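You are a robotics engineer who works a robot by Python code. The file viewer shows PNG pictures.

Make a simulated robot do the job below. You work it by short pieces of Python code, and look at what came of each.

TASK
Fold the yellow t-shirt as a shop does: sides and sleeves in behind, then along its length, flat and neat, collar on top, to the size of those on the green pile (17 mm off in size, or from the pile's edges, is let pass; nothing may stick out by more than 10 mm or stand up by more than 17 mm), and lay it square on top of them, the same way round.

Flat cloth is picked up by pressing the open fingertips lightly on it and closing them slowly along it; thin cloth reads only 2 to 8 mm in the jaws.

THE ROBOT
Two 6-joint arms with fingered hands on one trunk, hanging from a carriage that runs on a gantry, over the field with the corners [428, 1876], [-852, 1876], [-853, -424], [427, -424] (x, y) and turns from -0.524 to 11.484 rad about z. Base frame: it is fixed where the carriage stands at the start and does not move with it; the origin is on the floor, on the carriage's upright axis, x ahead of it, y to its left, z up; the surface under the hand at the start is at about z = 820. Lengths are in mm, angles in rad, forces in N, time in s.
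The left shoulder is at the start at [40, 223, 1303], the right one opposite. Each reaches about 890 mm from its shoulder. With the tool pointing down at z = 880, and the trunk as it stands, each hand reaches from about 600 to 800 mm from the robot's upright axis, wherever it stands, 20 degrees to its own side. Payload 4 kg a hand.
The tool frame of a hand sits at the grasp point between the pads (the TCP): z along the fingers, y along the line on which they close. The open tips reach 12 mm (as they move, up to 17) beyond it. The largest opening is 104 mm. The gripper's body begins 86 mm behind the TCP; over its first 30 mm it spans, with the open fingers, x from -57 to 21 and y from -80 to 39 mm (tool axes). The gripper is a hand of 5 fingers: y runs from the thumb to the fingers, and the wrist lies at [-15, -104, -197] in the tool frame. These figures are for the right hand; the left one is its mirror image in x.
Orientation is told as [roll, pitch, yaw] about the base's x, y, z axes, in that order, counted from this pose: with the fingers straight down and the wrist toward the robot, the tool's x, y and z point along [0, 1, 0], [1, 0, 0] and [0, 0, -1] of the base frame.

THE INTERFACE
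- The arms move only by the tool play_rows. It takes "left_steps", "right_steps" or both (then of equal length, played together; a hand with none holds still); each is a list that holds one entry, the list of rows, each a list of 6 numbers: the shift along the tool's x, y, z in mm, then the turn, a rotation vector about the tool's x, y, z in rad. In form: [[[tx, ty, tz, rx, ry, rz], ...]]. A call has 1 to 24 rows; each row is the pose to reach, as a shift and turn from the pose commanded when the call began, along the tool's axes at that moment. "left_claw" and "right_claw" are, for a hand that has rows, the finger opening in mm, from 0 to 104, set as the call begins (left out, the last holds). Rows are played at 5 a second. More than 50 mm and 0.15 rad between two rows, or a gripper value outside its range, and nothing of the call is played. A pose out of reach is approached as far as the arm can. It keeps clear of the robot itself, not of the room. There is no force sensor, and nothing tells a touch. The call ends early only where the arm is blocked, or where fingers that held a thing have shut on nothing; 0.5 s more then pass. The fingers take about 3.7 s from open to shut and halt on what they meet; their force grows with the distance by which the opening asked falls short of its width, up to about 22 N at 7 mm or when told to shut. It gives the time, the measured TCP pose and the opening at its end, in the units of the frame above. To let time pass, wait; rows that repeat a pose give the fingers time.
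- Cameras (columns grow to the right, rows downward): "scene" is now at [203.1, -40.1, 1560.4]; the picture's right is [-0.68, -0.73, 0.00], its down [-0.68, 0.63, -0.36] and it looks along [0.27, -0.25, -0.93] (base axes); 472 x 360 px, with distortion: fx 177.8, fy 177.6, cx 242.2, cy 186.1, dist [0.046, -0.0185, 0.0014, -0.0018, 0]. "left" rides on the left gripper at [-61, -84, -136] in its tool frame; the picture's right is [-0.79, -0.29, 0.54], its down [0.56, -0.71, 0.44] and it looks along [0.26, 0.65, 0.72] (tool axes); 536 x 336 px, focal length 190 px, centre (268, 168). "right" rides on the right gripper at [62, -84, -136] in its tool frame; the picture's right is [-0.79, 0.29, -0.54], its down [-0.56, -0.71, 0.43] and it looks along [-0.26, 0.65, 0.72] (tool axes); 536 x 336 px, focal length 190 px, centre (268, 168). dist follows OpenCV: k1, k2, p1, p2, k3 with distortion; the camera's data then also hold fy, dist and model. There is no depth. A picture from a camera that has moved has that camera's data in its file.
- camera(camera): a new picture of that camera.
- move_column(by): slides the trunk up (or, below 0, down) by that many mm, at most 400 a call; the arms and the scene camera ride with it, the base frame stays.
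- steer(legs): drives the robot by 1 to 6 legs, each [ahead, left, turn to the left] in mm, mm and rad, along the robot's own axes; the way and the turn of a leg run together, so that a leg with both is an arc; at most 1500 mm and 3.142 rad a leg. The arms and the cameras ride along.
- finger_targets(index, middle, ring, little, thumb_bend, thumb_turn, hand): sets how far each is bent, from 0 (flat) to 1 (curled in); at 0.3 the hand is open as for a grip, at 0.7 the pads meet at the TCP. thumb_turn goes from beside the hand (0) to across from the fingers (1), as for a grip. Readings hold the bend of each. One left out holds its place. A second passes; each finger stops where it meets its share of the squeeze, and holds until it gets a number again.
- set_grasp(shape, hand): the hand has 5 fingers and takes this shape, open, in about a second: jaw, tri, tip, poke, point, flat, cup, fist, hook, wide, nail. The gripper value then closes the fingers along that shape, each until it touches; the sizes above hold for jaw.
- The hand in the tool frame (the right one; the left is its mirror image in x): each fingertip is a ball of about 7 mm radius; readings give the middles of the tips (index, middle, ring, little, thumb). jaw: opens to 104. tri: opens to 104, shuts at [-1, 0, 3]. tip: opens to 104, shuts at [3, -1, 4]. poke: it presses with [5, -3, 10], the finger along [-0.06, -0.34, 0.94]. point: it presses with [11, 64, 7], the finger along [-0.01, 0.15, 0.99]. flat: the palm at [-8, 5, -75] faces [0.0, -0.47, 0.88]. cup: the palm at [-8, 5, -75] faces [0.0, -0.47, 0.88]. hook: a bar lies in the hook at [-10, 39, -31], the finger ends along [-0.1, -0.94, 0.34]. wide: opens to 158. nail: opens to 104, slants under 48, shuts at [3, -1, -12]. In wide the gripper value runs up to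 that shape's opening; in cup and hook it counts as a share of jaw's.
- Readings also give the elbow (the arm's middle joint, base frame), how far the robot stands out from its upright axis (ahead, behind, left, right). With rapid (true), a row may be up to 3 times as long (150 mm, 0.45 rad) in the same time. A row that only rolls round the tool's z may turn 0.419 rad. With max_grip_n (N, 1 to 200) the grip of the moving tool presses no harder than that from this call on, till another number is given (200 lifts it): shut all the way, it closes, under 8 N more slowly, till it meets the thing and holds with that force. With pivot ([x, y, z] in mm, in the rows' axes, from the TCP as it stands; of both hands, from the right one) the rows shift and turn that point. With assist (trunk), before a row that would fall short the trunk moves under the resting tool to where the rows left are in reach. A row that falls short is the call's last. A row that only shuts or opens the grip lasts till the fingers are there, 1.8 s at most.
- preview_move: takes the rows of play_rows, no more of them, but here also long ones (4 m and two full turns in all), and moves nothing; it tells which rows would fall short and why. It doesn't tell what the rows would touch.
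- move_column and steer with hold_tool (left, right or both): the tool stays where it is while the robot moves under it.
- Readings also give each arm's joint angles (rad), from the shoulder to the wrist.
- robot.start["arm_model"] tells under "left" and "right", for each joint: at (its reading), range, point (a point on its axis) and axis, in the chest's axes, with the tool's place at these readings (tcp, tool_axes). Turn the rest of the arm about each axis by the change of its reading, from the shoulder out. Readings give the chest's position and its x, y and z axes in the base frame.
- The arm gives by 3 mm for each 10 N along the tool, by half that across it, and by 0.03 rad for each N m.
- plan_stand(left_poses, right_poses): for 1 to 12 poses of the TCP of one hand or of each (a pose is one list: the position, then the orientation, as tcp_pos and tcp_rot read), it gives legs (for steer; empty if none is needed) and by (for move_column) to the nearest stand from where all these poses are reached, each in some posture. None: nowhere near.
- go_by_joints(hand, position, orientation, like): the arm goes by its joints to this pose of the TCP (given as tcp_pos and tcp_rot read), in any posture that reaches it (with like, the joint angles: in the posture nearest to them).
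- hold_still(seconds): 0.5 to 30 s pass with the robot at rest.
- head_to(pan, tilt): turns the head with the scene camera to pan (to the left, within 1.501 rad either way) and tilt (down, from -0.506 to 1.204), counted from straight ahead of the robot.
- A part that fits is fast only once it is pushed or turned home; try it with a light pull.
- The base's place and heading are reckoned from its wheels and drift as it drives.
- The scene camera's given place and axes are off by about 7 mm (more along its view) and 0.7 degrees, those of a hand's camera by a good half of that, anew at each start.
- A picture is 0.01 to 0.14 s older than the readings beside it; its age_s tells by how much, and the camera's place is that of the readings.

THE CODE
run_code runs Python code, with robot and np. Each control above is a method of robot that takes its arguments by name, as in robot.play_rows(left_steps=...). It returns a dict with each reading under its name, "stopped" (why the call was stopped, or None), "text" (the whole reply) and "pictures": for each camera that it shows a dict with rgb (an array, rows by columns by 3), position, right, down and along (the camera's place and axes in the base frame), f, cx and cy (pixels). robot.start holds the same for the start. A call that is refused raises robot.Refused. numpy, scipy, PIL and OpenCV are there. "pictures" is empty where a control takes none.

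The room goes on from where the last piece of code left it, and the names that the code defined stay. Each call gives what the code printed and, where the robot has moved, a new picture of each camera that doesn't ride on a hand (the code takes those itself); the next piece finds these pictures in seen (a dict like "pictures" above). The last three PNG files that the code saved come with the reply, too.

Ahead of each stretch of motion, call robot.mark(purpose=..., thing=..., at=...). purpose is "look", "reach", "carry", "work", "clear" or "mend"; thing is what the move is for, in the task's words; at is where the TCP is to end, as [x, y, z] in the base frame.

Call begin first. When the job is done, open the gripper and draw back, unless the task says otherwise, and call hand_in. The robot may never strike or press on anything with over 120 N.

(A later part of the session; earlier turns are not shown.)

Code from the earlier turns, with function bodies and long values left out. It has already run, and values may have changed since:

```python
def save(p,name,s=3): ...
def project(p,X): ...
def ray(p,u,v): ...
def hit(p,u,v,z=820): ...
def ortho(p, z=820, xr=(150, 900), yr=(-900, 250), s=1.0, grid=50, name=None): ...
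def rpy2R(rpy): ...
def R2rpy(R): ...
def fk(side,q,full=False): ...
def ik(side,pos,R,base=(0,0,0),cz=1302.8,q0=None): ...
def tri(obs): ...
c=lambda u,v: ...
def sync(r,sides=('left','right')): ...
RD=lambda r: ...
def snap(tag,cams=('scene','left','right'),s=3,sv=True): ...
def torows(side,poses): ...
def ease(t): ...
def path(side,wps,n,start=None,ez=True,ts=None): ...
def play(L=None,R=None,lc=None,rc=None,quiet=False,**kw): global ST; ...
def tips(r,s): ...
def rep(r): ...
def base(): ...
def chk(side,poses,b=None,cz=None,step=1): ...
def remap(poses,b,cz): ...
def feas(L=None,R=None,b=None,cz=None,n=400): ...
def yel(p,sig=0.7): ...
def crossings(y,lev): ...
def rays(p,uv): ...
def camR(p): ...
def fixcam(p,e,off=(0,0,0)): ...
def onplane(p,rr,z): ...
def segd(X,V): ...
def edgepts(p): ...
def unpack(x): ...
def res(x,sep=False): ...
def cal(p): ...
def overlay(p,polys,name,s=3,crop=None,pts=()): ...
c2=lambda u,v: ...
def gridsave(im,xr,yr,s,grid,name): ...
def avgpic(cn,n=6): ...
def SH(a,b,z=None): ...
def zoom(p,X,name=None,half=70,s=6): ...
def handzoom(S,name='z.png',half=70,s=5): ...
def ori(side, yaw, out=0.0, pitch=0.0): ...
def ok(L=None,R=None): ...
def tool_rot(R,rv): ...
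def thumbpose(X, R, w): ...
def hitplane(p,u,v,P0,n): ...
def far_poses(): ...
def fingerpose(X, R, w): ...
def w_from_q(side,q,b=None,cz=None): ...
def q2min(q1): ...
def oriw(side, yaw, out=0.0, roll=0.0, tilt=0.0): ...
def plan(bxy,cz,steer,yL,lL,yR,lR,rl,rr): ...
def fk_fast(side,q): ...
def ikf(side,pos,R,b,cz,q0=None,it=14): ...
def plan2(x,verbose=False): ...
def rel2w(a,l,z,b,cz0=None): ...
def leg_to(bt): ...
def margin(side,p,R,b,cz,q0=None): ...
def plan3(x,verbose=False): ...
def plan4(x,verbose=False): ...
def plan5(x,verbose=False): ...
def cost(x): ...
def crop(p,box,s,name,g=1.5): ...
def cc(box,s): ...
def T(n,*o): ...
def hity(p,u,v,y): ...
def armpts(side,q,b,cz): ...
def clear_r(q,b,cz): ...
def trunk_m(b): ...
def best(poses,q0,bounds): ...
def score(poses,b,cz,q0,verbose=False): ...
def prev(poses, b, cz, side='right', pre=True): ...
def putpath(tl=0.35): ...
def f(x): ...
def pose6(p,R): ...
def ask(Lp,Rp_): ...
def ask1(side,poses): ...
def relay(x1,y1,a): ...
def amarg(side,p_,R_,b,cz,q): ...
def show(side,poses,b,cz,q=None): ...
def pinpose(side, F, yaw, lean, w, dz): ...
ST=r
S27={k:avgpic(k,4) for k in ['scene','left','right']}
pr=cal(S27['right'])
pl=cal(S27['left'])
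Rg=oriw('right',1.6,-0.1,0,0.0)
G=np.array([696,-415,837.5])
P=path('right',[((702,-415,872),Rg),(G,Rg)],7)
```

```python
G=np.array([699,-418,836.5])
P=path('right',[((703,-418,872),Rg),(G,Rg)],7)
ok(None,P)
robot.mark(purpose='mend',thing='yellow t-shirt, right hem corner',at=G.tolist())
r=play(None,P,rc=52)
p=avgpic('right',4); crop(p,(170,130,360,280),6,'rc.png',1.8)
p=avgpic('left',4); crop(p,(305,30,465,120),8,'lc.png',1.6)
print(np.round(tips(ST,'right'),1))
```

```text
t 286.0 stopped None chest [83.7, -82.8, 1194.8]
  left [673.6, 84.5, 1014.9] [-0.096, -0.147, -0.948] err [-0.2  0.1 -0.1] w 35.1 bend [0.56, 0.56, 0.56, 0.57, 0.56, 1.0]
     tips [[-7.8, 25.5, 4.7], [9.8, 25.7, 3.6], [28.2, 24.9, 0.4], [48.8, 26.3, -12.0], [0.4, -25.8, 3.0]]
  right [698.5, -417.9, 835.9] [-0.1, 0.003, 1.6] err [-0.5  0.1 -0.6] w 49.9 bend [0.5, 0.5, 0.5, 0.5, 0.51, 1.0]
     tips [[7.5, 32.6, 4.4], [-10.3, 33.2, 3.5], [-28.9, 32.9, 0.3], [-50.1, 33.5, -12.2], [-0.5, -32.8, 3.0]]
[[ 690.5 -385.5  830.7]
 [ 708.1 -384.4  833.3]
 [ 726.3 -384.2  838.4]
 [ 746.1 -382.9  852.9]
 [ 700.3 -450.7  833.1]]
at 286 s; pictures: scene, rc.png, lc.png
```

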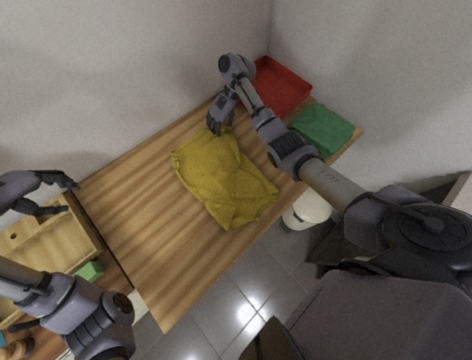

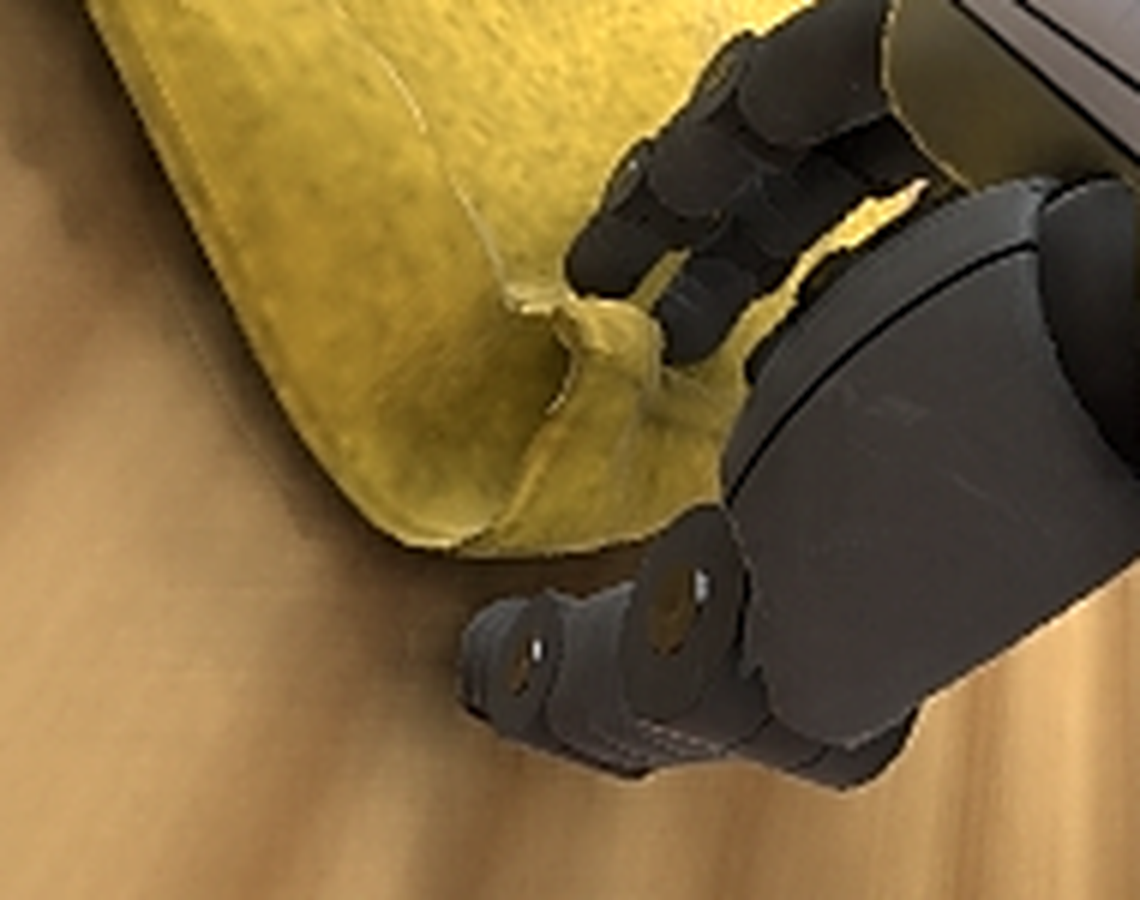

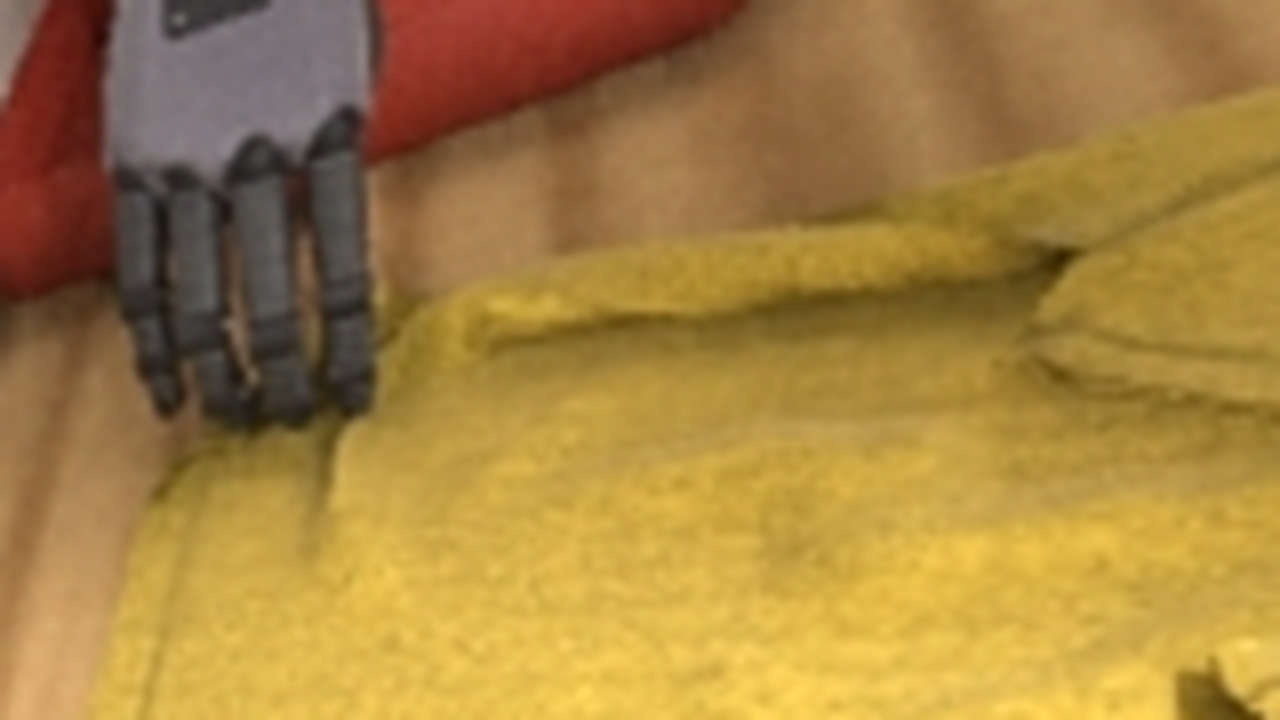

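```python
G2=G+np.array([-1,0,1.5])
r=play(None,[(G2,Rg)]*9,rc=0)
p=avgpic('right',4); crop(p,(170,130,360,280),6,'rc.png',1.8)
p=avgpic('left',4); crop(p,(305,30,465,120),8,'lc.png',1.6)
```

```text
t 288.2 stopped None chest [83.8, -82.9, 1194.8]
  left [673.8, 84.4, 1015.0] [-0.096, -0.147, -0.948] err [0. 0. 0.] w 35.1 bend [0.56, 0.56, 0.56, 0.57, 0.56, 1.0]
     tips [[-7.8, 25.5, 4.7], [9.8, 25.7, 3.6], [28.2, 24.9, 0.4], [48.8, 26.3, -12.0], [0.4, -25.8, 3.0]]
  right [697.8, -418.6, 837.9] [-0.1, 0.003, 1.6] err [-0.2 -0.6 -0.1] w 0.0 bend [0.7, 0.71, 0.71, 0.72, 0.7, 1.0]
     tips [[5.8, 3.2, 4.4], [-10.0, 3.3, 5.9], [-25.8, 0.5, 1.2], [-44.2, 3.0, -11.8], [0.6, -11.8, 4.3]]
at 288 s; pictures: scene, rc.png, lc.png
```

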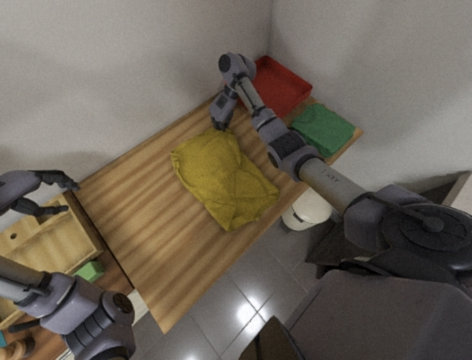

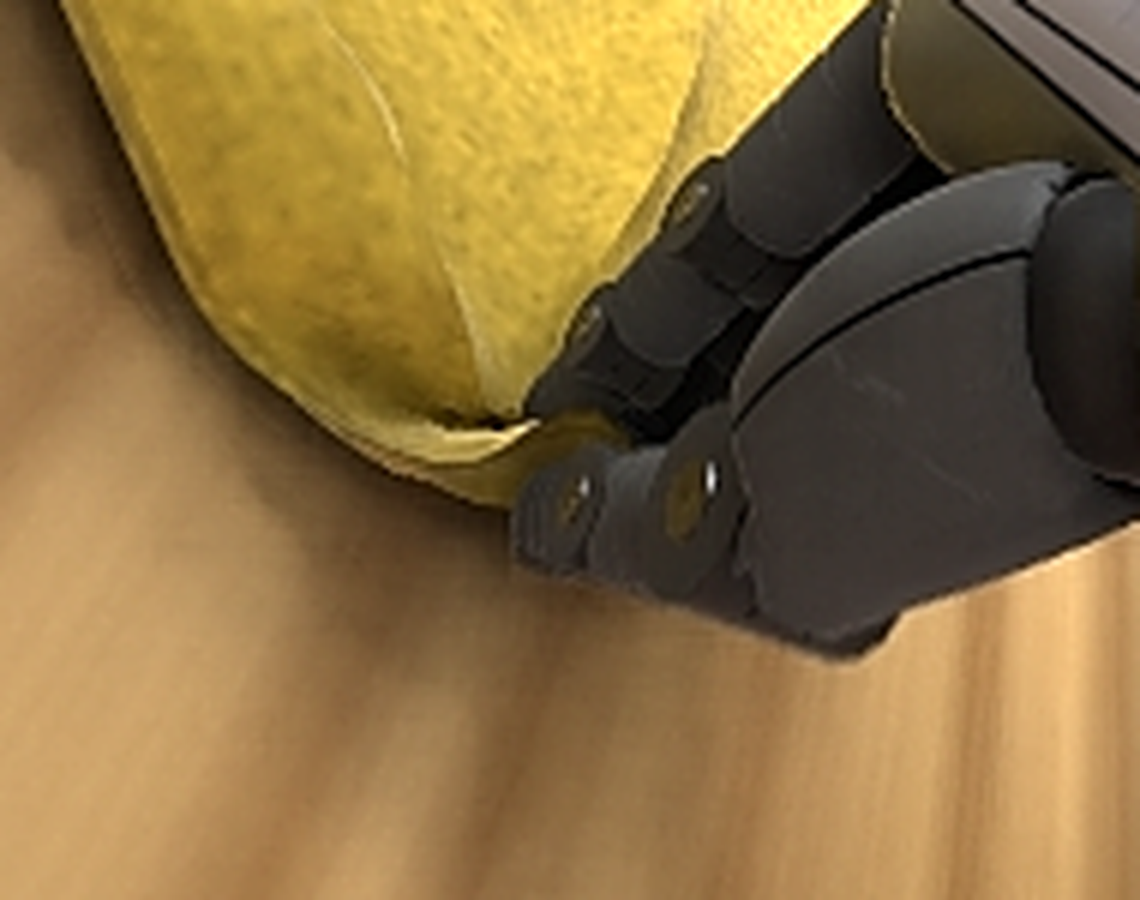

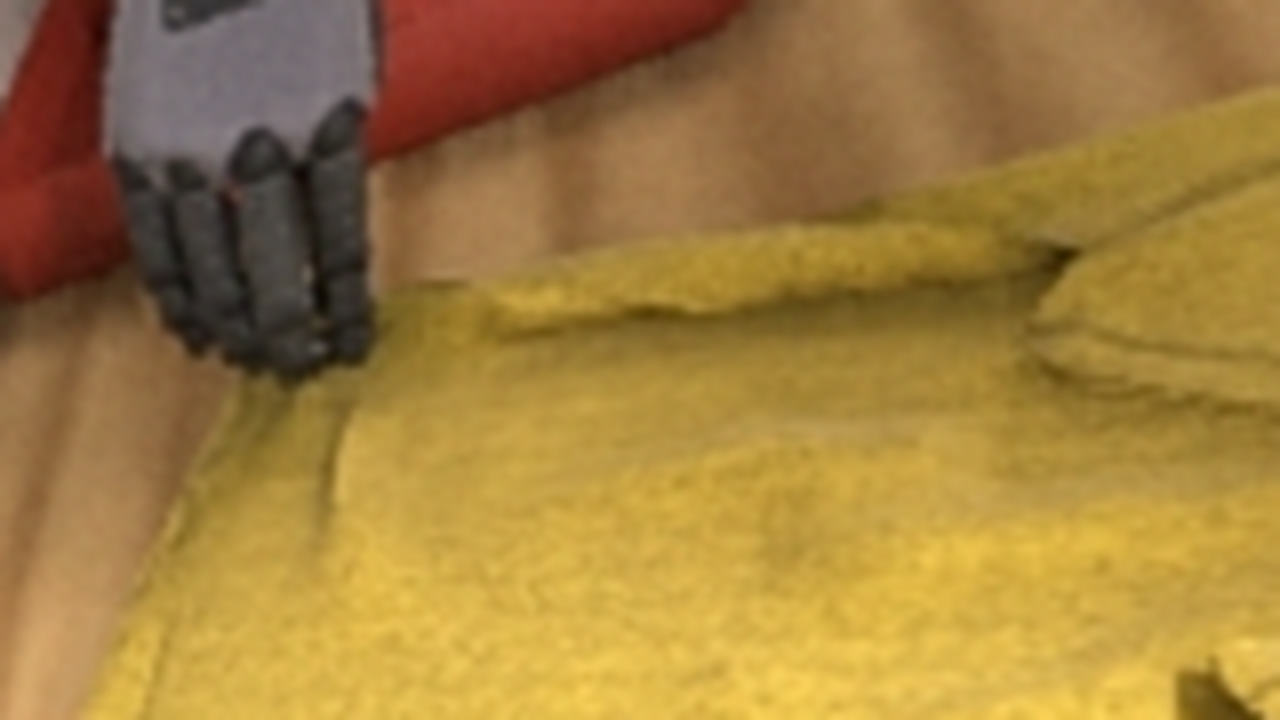

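```python
Rh=oriw('right',1.45,0.05,0,0.0)
P=path('right',[((712,-418,856),oriw('right',1.54,-0.05)),((735,-404,872),Rh)],7)
show('right',[P[-1]],base(),ST['chest position'][2])
ok(None,P)
robot.mark(purpose='work',thing='yellow t-shirt, right side flap',at=[742,-345,842])
r=play(None,P)
p=avgpic('right',4); crop(p,(40,30,360,280),4,'rc.png',1.8)
p=avgpic('left',4); crop(p,(290,30,465,150),7,'lc.png',1.6)
ortho(cal(avgpic('scene',4)),824,(280,860),(-560,-60),2,50,'o_scene.png');
```

```text
r [ 735. -404.  872.] [ 1.16  0.24  0.    0.57  0.75 -1.8  -1.52] m 10 lim 1 elb [ 439. -389. 1088.] wr [ 737. -506. 1071.]
Traceback (most recent call last):
  File "code152", line 5, in <module>
    ok(None,P)
    ~~^^^^^^^^
  File "code20", line 8, in ok
    if 'every row is in reach' not in t: raise Exception(t)
                                         ^^^^^^^^^^^^^^^^^^
Exception: right hand would fall short: row 7 (row 7: the arm is stretched; short by 5.0 mm and 0.017 rad; the last pose is in reach with the trunk moved by -50.0 mm; with assist the robot looks for a place from which the rows are in reach)
at 288 s; pictures: scene
```

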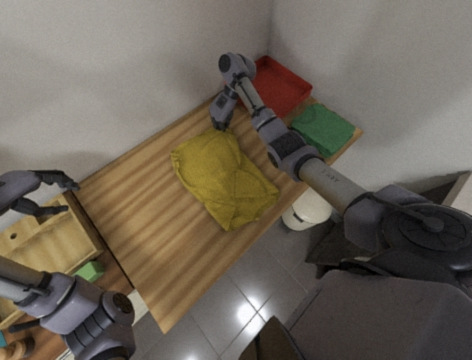

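```python
Rh=oriw('right',1.45,-0.12,0,0.0)
P=path('right',[((712,-418,856),oriw('right',1.54,-0.1)),((735,-404,872),Rh)],7)
show('right',[P[-1]],base(),ST['chest position'][2])
ok(None,P)
robot.mark(purpose='work',thing='yellow t-shirt, right side flap',at=[742,-345,842])
r=play(None,P)
p=avgpic('right',4); crop(p,(40,30,360,280),4,'rc.png',1.8)
p=avgpic('left',4); crop(p,(290,30,465,150),7,'lc.png',1.6)
ortho(cal(avgpic('scene',4)),824,(280,860),(-560,-60),2,50,'o_scene.png');
```

```text
r [ 735. -404.  872.] [ 0.98  0.27  0.    0.9   0.82 -1.77 -1.49] m 68 lim 1 elb [ 414. -398. 1035.] wr [ 714. -507. 1070.]
t 290.2 stopped None chest [83.6, -83.0, 1194.8]
  left [673.6, 84.3, 1014.8] [-0.096, -0.147, -0.948] err [-0.2 -0.1 -0.2] w 35.1 bend [0.56, 0.56, 0.56, 0.57, 0.56, 1.0]
     tips [[-7.8, 25.5, 4.7], [9.8, 25.7, 3.6], [28.2, 24.9, 0.4], [48.8, 26.3, -12.0], [0.4, -25.8, 3.0]]
  right [734.9, -404.1, 872.1] [-0.119, 0.002, 1.45] err [-0.1 -0.1  0.1] w 0.0 bend [0.69, 0.7, 0.72, 0.72, 0.7, 1.0]
     tips [[5.6, 3.1, 3.9], [-9.9, 5.2, 5.6], [-25.2, 0.2, 0.8], [-43.0, 0.7, -12.1], [-0.4, -10.1, 4.2]]
at 290 s; pictures: scene, rc.png, lc.png, o_scene.png
```

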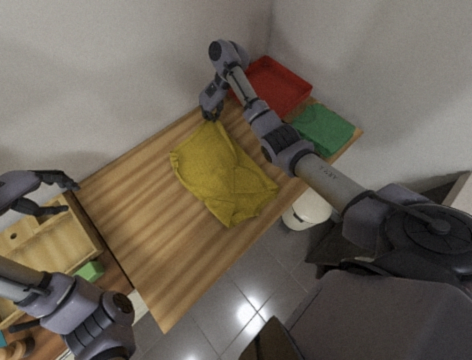

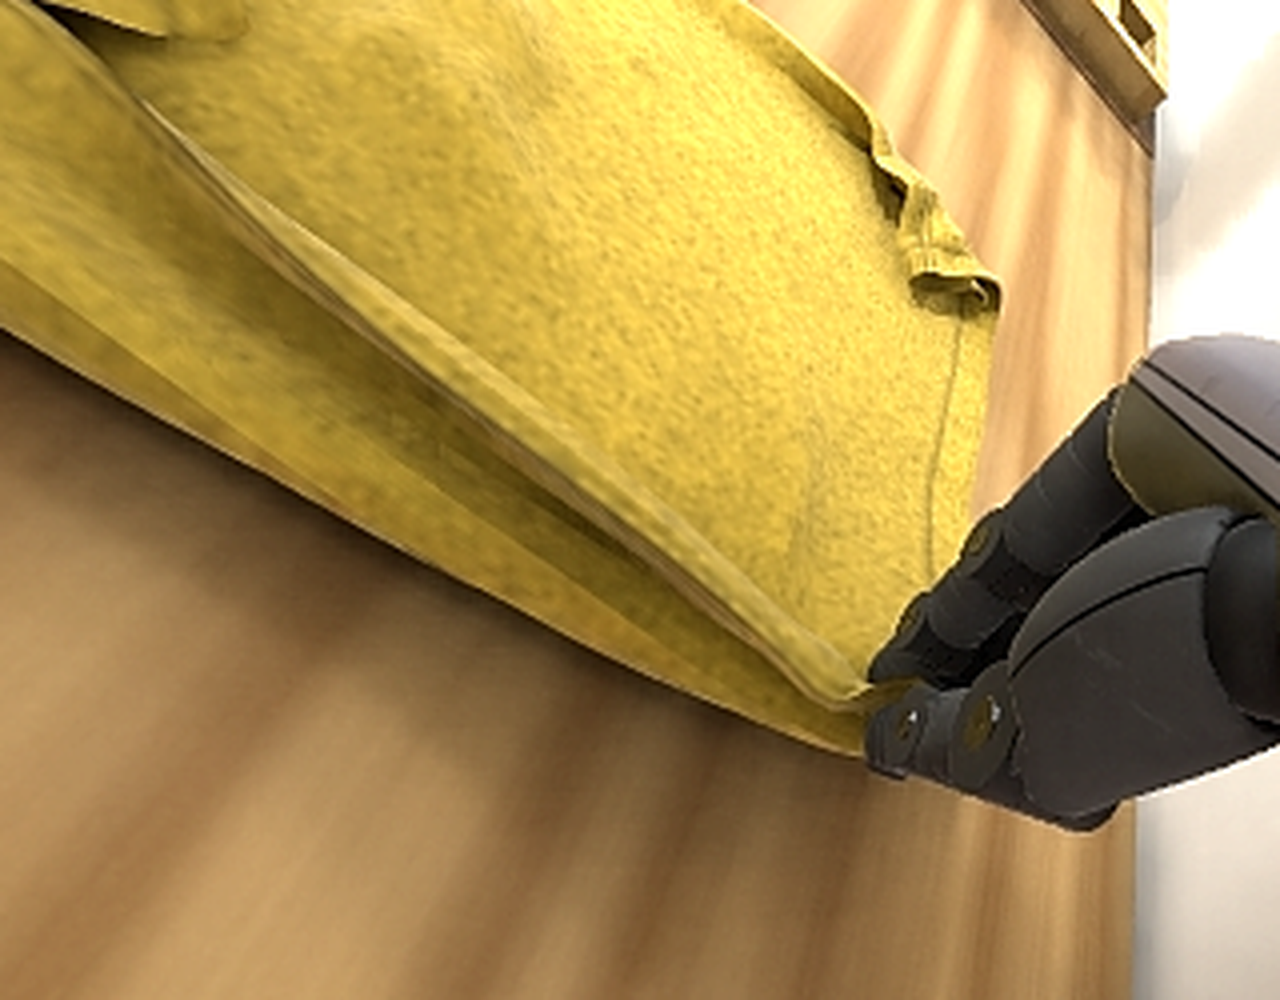

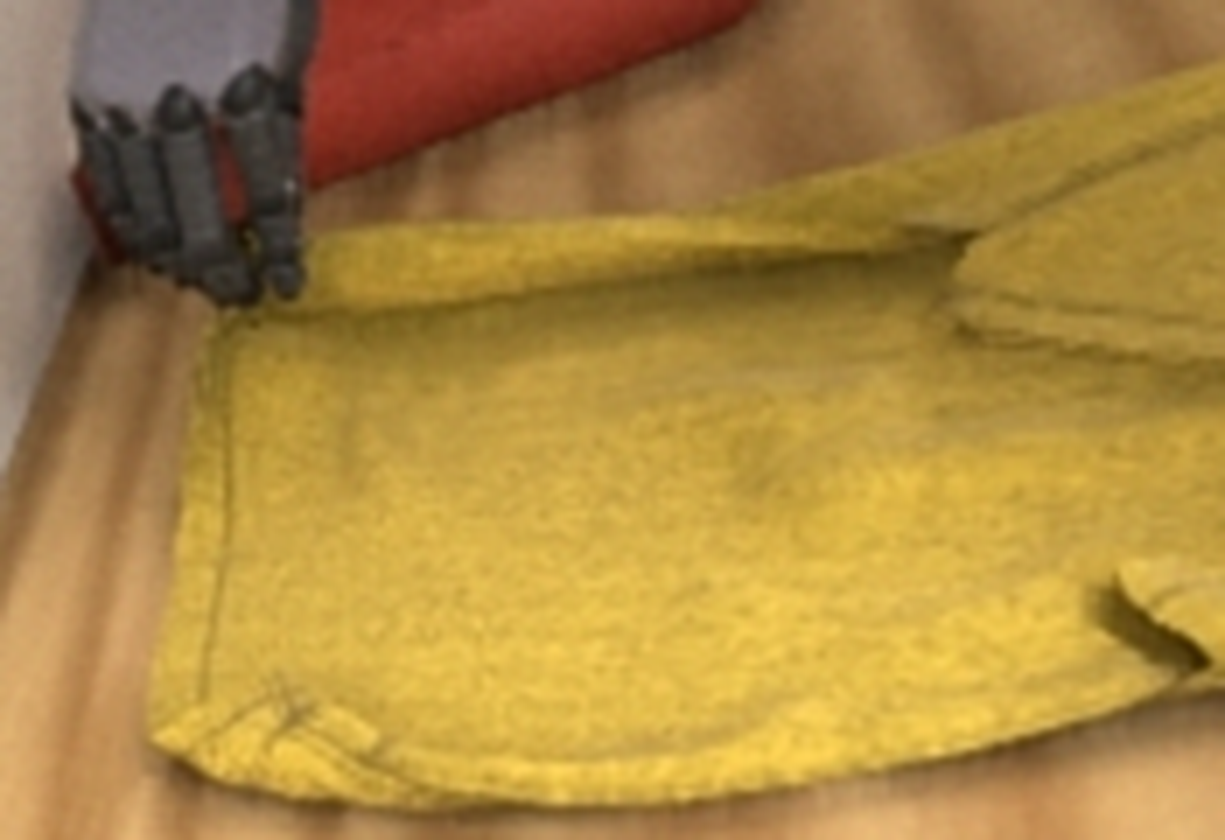

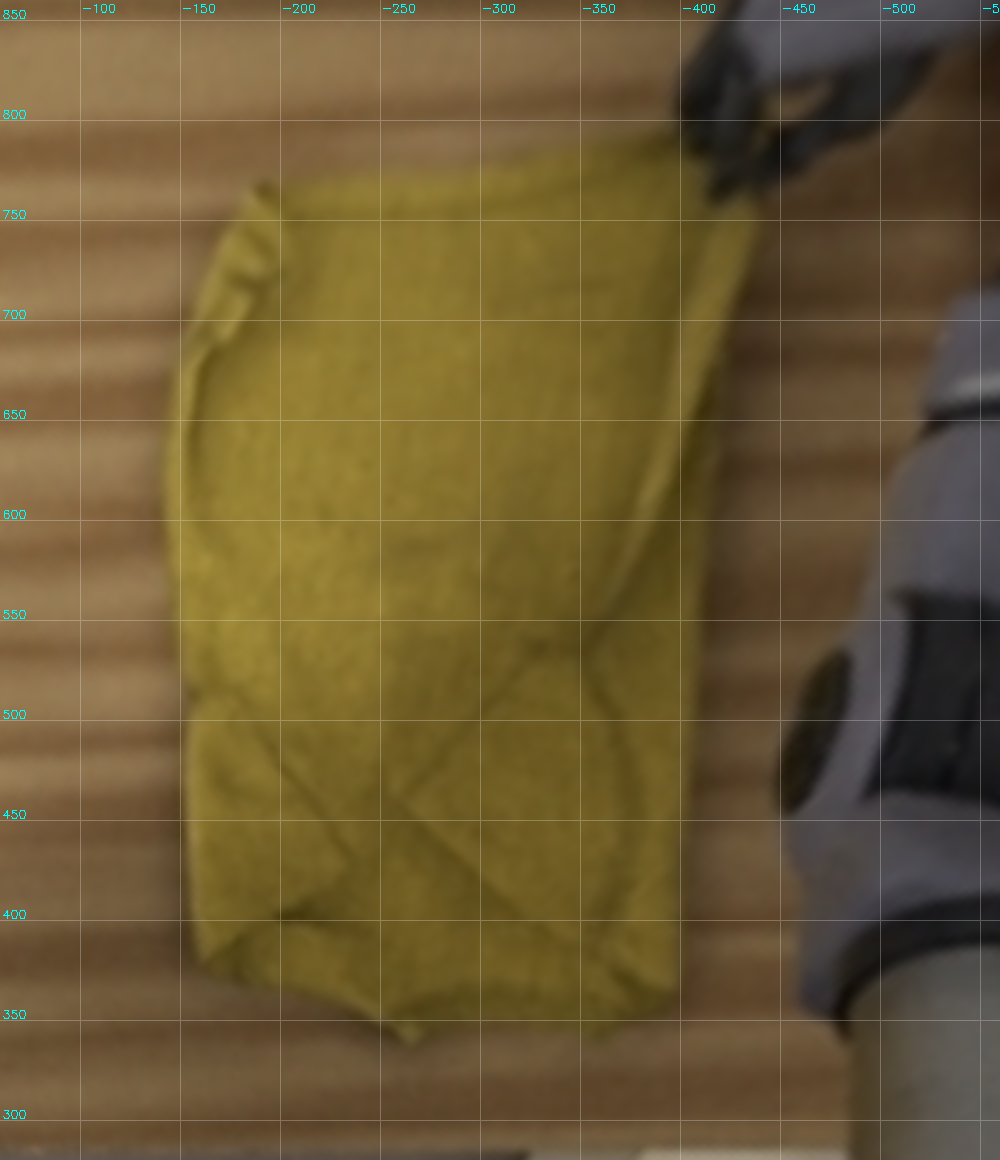

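```python
p=avgpic('right',4)
ortho(cal(p),824,(500,820),(-470,-130),3,25,'o_right.png')
for tl_ in (0,-0.3,-0.5,-0.7,-0.9):
    show('right',[((741,-336,842),oriw('right',1.45,-0.12,0,tl_))],base(),ST['chest position'][2],q=ST['right joint angles'] if 'right joint angles' in ST else None)
print([k for k in ST.keys()])
```

```text
r [ 741 -336  842] [ 0.92  0.15  0.    0.94  0.74 -1.7  -1.44] m 74 lim 1 elb [ 411. -357. 1013.] wr [ 720. -439. 1040.]
r [ 741 -336  842] [ 0.95  0.02  0.    0.93  0.35 -1.72 -1.44] m 72 lim 1 elb [ 418. -313. 1018.] wr [ 727. -376. 1062.]
r [ 741 -336  842] [ 0.97 -0.07  0.    0.85  0.09 -1.7  -1.45] m 60 lim 1 elb [ 422. -284. 1026.] wr [ 733. -332. 1065.]
r [ 741 -336  842] [ 1.   -0.14  0.    0.73 -0.15 -1.65 -1.43] m 42 lim 1 elb [ 425. -259. 1036.] wr [ 738. -288. 1060.]
r [ 741 -336  842] [ 1.05 -0.2   0.    0.54 -0.37 -1.57 -1.37] m 14 lim 1 elb [ 429. -240. 1052.] wr [ 743. -246. 1047.]
['stopped', 'text', 't', 'left_tcp_pos', 'left_tcp_rot', 'left_width', 'left_shape', 'left_bend', 'left_fingertips', 'left_joint angles', 'left_elbow', 'right_tcp_pos', 'right_tcp_rot', 'right_width', 'right_shape', 'right_bend', 'right_fingertips', 'right_joint angles', 'right_elbow', "right joints allow a turn about the tool's z of", 'trunk travel left (down, up)', 'robot x, y, heading', 'stands out', 'chest position', 'chest axes', 'head pan, tilt', 'pictures']
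at 290 s; pictures: o_right.png
```

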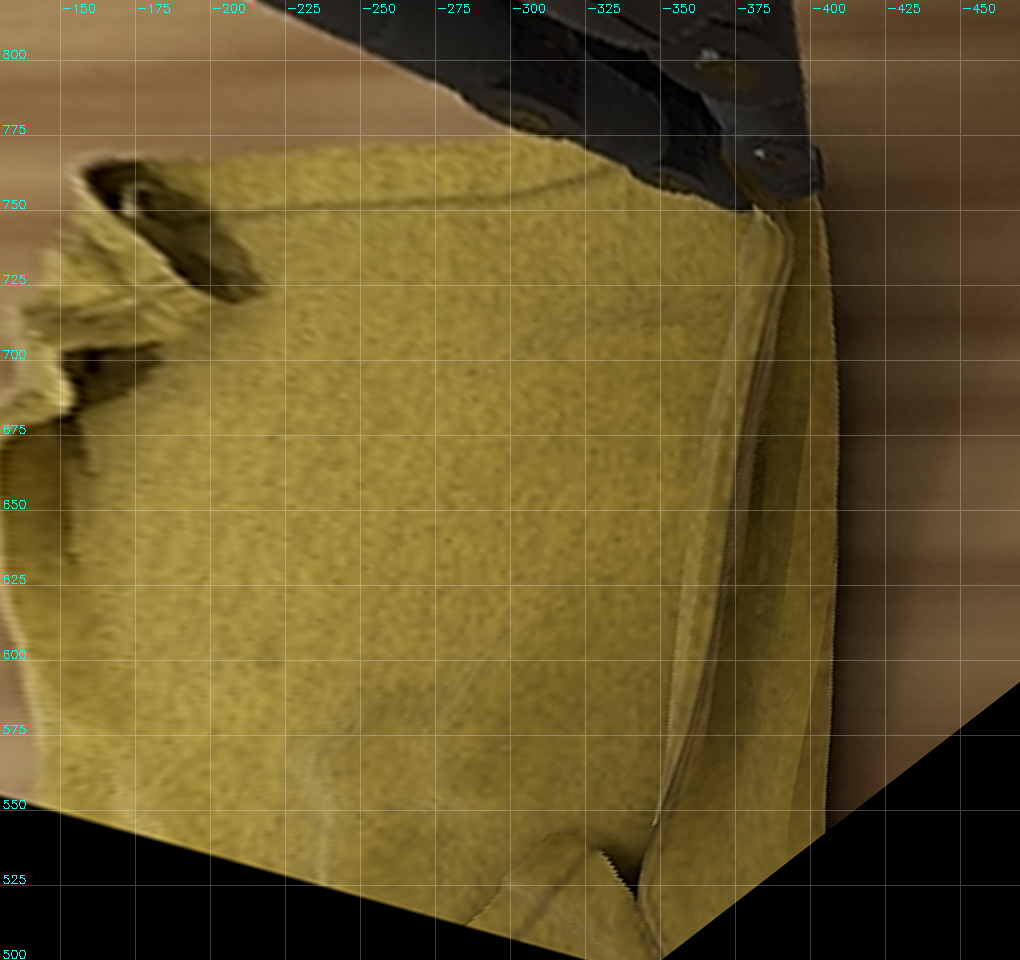

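```python
Rl=oriw('right',1.5,-0.12,0,-0.6)
P=path('right',[((737,-378,872),oriw('right',1.47,-0.12,0,-0.2)),((739,-350,858),oriw('right',1.49,-0.12,0,-0.45)),((740,-334,841),Rl)],9)
ok(None,P)
r=play(None,P)
print(np.round(tips(ST,'right'),1))
p=avgpic('right',4); crop(p,(40,30,360,280),4,'rc.png',1.8)
ortho(cal(p),824,(500,820),(-470,-130),3,25,'o_right.png')
p=avgpic('left',4); crop(p,(290,30,465,150),7,'lc.png',1.6)
```

```text
t 292.8 stopped None chest [83.7, -83.0, 1194.8]
  left [673.7, 84.2, 1014.9] [-0.096, -0.147, -0.949] err [-0.1 -0.2 -0.1] w 35.1 bend [0.56, 0.56, 0.56, 0.57, 0.56, 1.0]
     tips [[-7.8, 25.5, 4.7], [9.8, 25.7, 3.6], [28.2, 24.9, 0.4], [48.8, 26.3, -12.0], [0.4, -25.8, 3.0]]
  right [739.6, -334.0, 841.3] [-0.119, 0.602, 1.504] err [-0.4  0.   0.3] w 0.0 bend [0.7, 0.7, 0.72, 0.72, 0.7, 1.0]
     tips [[5.7, 2.9, 4.5], [-9.9, 5.2, 5.6], [-25.0, -0.6, 0.9], [-43.0, 0.7, -12.1], [-0.4, -10.1, 4.2]]
[[ 734.5 -334.2  835.4]
 [ 750.2 -332.9  834.7]
 [ 764.5 -335.   843.3]
 [ 781.5 -326.5  855. ]
 [ 739.8 -344.7  843.6]]
at 293 s; pictures: scene, rc.png, o_right.png, lc.png
```

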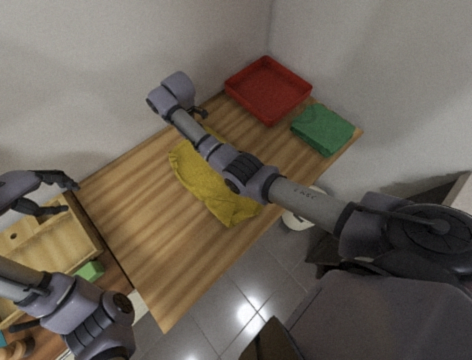

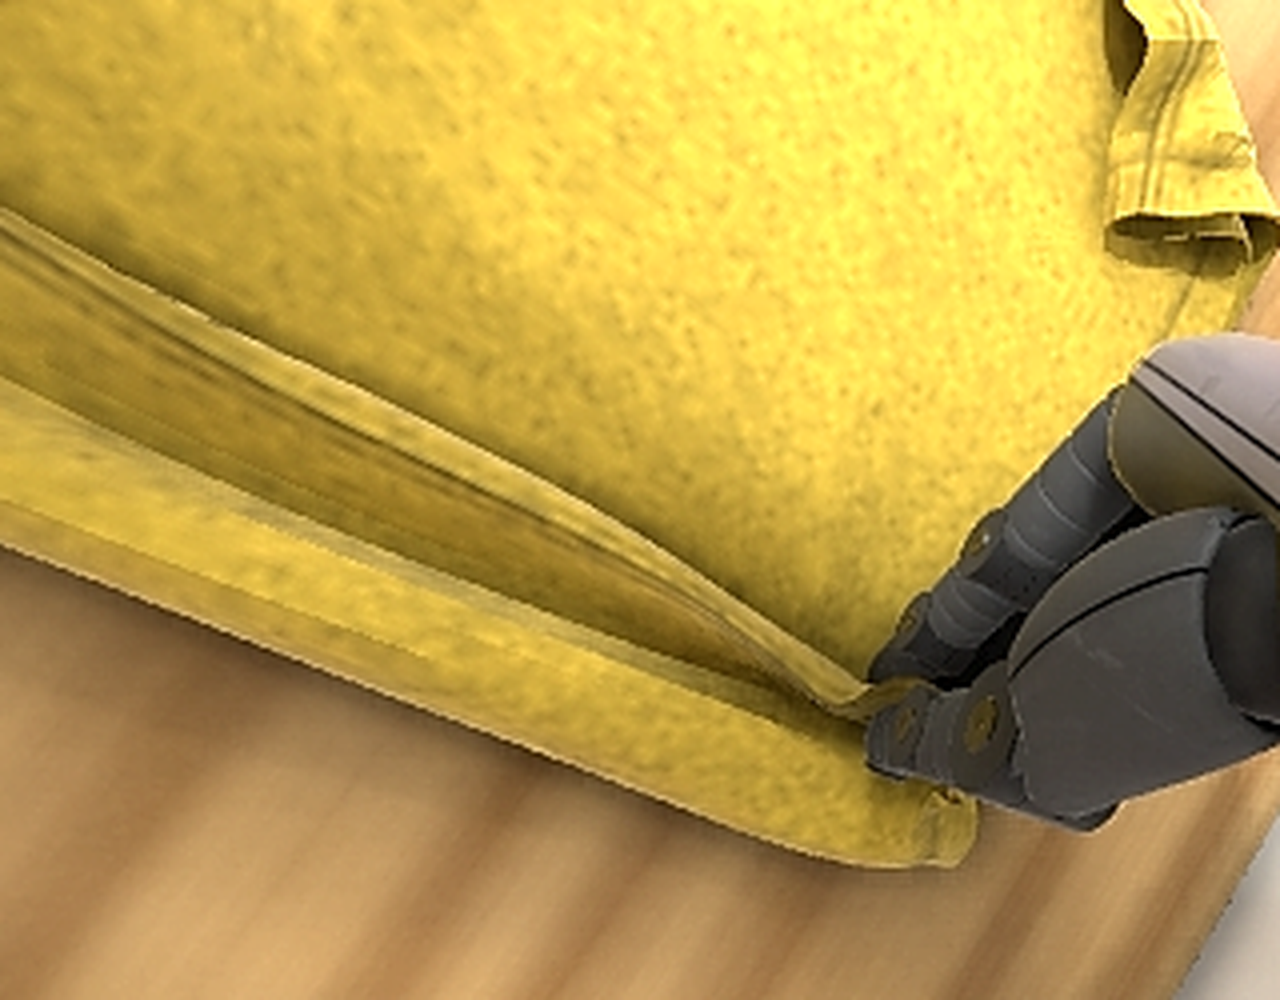

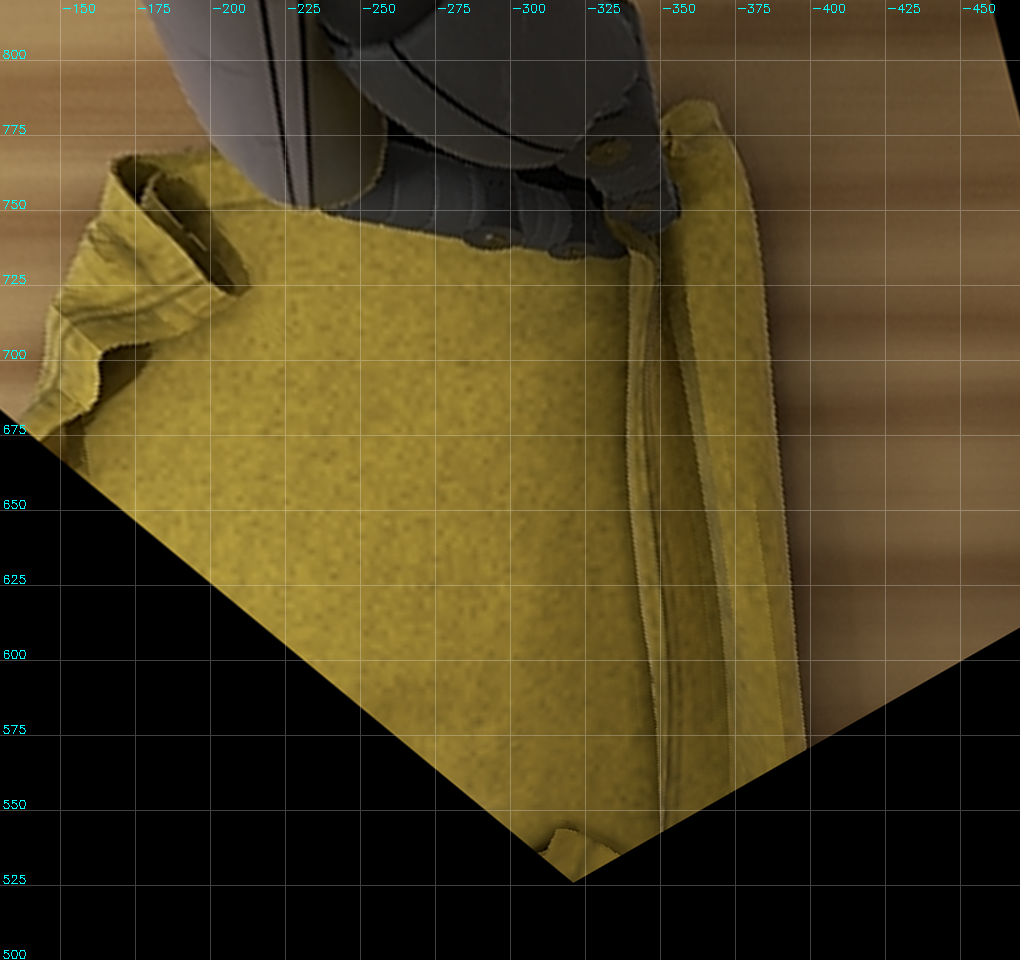

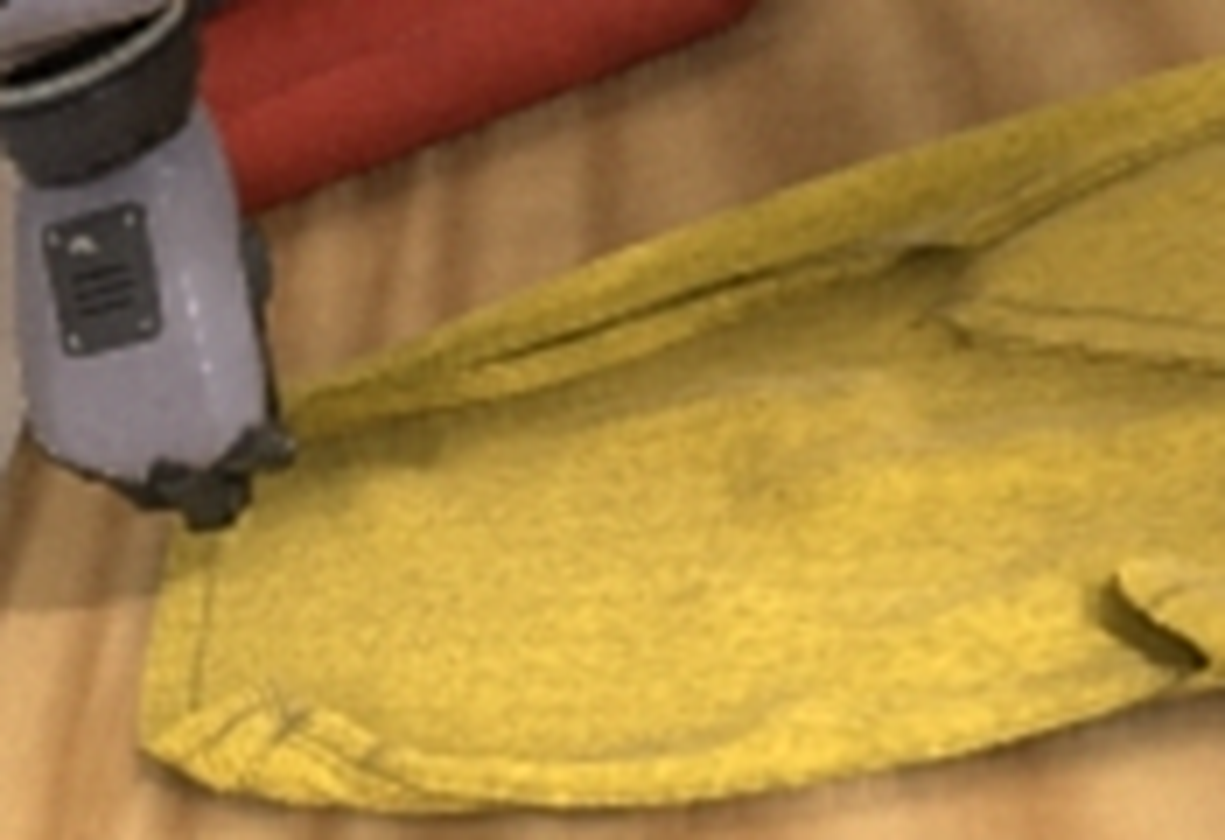

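```python
ws=[5,11,17,23,29,34,38,40]
P=[]
for k,w in enumerate(ws):
    f=(k+1)/len(ws)
    P.append(thumbpose([740,-345+3*f,843.5-6.5*min(1,f*1.0)],oriw('right',1.5,-0.12,0,-0.6*(1-f)**1.3+0.02*f),w))
for y,z in [(-335,836.5),(-325,836),(-314,836),(-303,837),(-294,843),(-287,856),(-283,870),(-282,878)]:
    P.append(thumbpose([740,y,z],oriw('right',1.5,-0.12,0,0.02),40))
for (p_,R_),w in zip(P,ws+[40]*8): print(np.round(p_),np.round(p_+R_@np.array([0,w/2+6,4.5]),1))
ok(None,P)
robot.mark(purpose='clear',thing='yellow t-shirt, right side flap',at=P[-1][0].tolist())
r=play(None,P,rc=40)
S28={k:avgpic(k,4) for k in ['scene','left','right']}
crop(S28['right'],(40,30,360,336),3,'rc.png',1.8)
ortho(cal(S28['right']),824,(500,820),(-470,-100),3,25,'o_right.png')
crop(S28['left'],(290,30,465,150),7,'lc.png',1.6)
```

```text
[ 740. -334.  840.] [ 741.3 -328.6  831.9]
[ 741. -330.  839.] [ 741.8 -321.8  830.3]
[ 741. -327.  838.] [ 742.3 -314.8  829.7]
[ 741. -324.  838.] [ 742.7 -307.7  830. ]
[ 741. -320.  839.] [ 743.2 -300.7  831.1]
[ 741. -317.  839.] [ 743.6 -294.9  832.9]
[ 742. -315.  840.] [ 743.9 -290.3  834.9]
[ 742. -314.  840.] [ 744.  -287.8  836.4]
[ 742. -307.  840.] [ 744.  -280.8  835.9]
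[ 742. -297.  839.] [ 744.  -270.8  835.4]
[ 742. -286.  839.] [ 744.  -259.8  835.4]
[ 742. -275.  840.] [ 744.  -248.8  836.4]
[ 742. -266.  846.] [ 744.  -239.8  842.4]
[ 742. -259.  859.] [ 744.  -232.8  855.4]
[ 742. -255.  873.] [ 744.  -228.8  869.4]
[ 742. -254.  881.] [ 744.  -227.8  877.4]
t 296.5 stopped None chest [83.8, -83.0, 1194.8]
  left [673.8, 84.3, 1014.9] [-0.096, -0.147, -0.948] err [ 0.  -0.1 -0.1] w 35.1 bend [0.56, 0.56, 0.56, 0.57, 0.56, 1.0]
     tips [[-7.8, 25.5, 4.7], [9.8, 25.7, 3.6], [28.2, 24.9, 0.4], [48.8, 26.3, -12.0], [0.4, -25.8, 3.0]]
  right [741.3, -254.1, 881.1] [-0.121, -0.014, 1.503] err [-0.4 -0.3 -0.2] w 39.4 bend [0.54, 0.55, 0.55, 0.55, 0.55, 1.0]
     tips [[7.7, 27.8, 4.4], [-10.1, 26.8, 4.0], [-27.3, 27.0, 0.6], [-49.5, 27.0, -12.4], [0.9, -28.6, 2.7]]
at 296 s; pictures: scene, rc.png, o_right.png, lc.png
```

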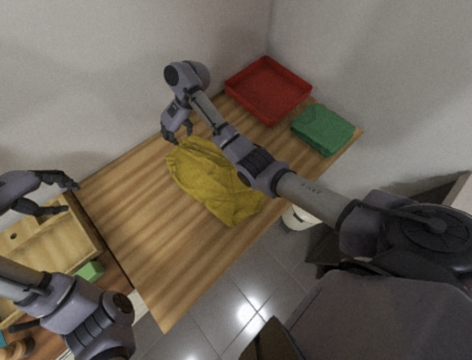

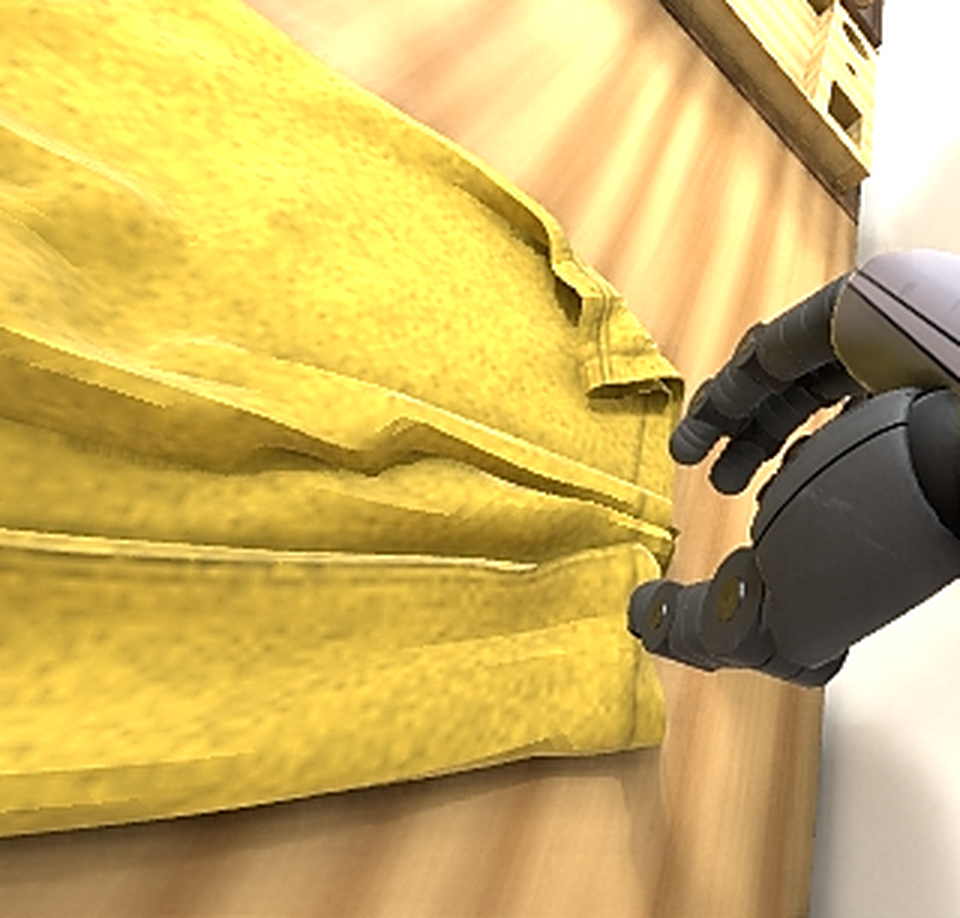

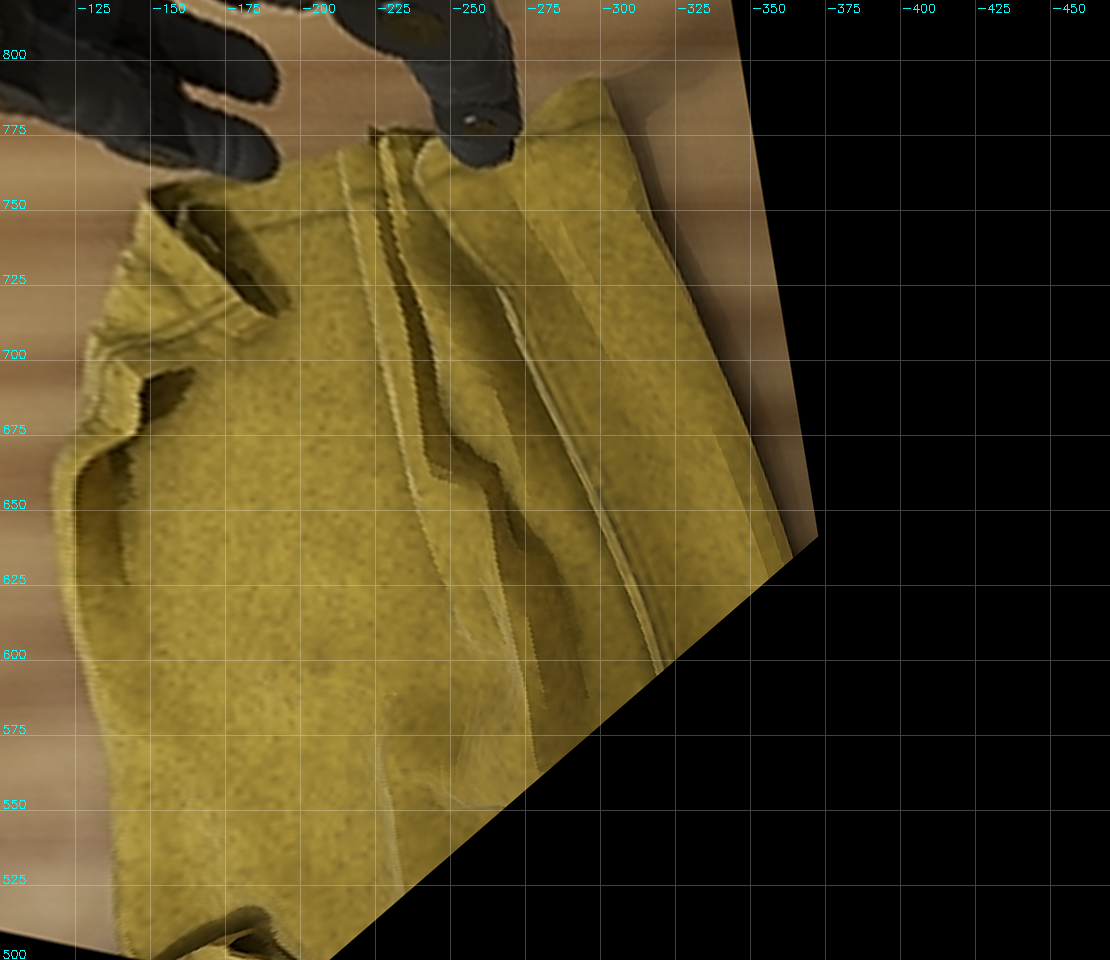

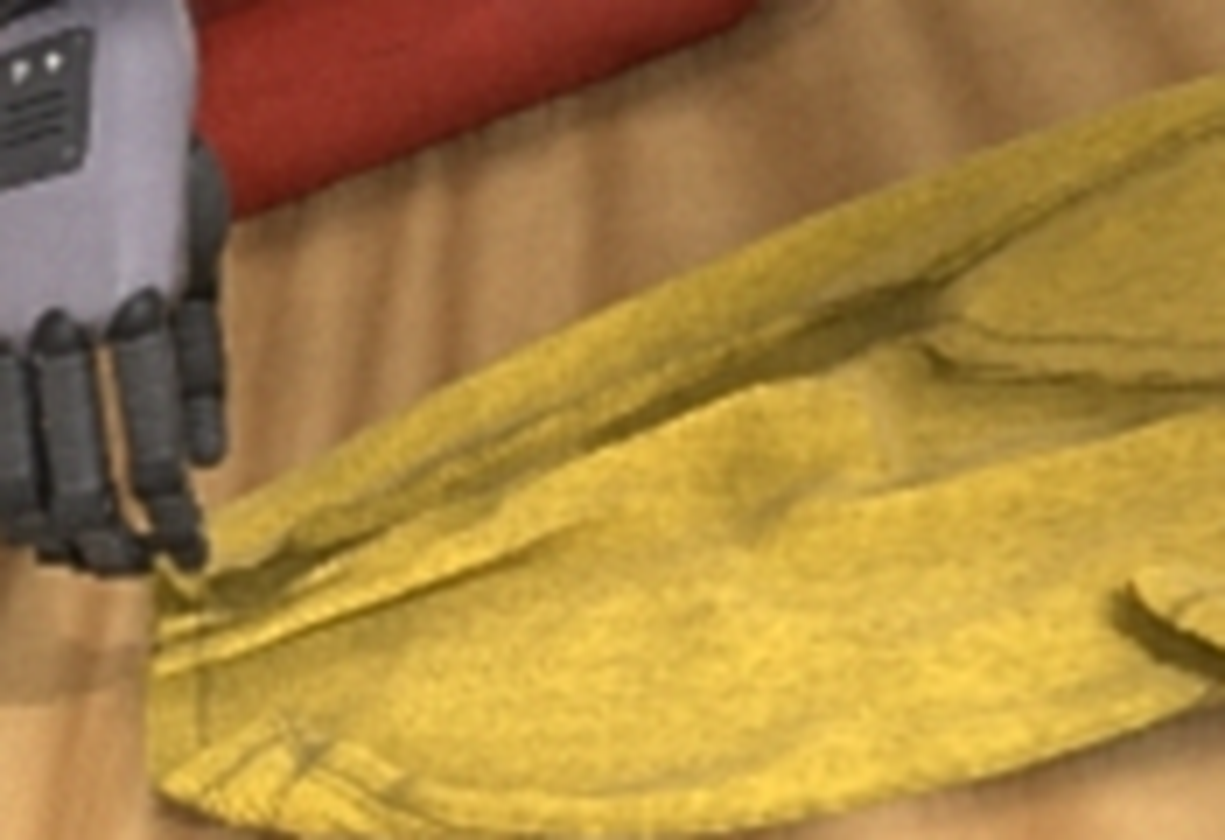

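```python
ortho(cal(S28['scene']),824,(280,860),(-520,-60),2,50,'o_scene.png')
ortho(cal(S28['left']),826,(400,860),(-520,-60),2,50,'o_left.png')
save(S28['right'],'right.png',2)
print(ST['left_joint angles'],ST['right_joint angles'])
```

```text
[0.799, 0.079, 0.0, 1.747, 0.819, -1.951, -0.414] [0.922, 0.01, 0.0, 1.08, 0.675, -1.778, -1.328]
at 296 s; pictures: o_scene.png, o_left.png, right.png
```

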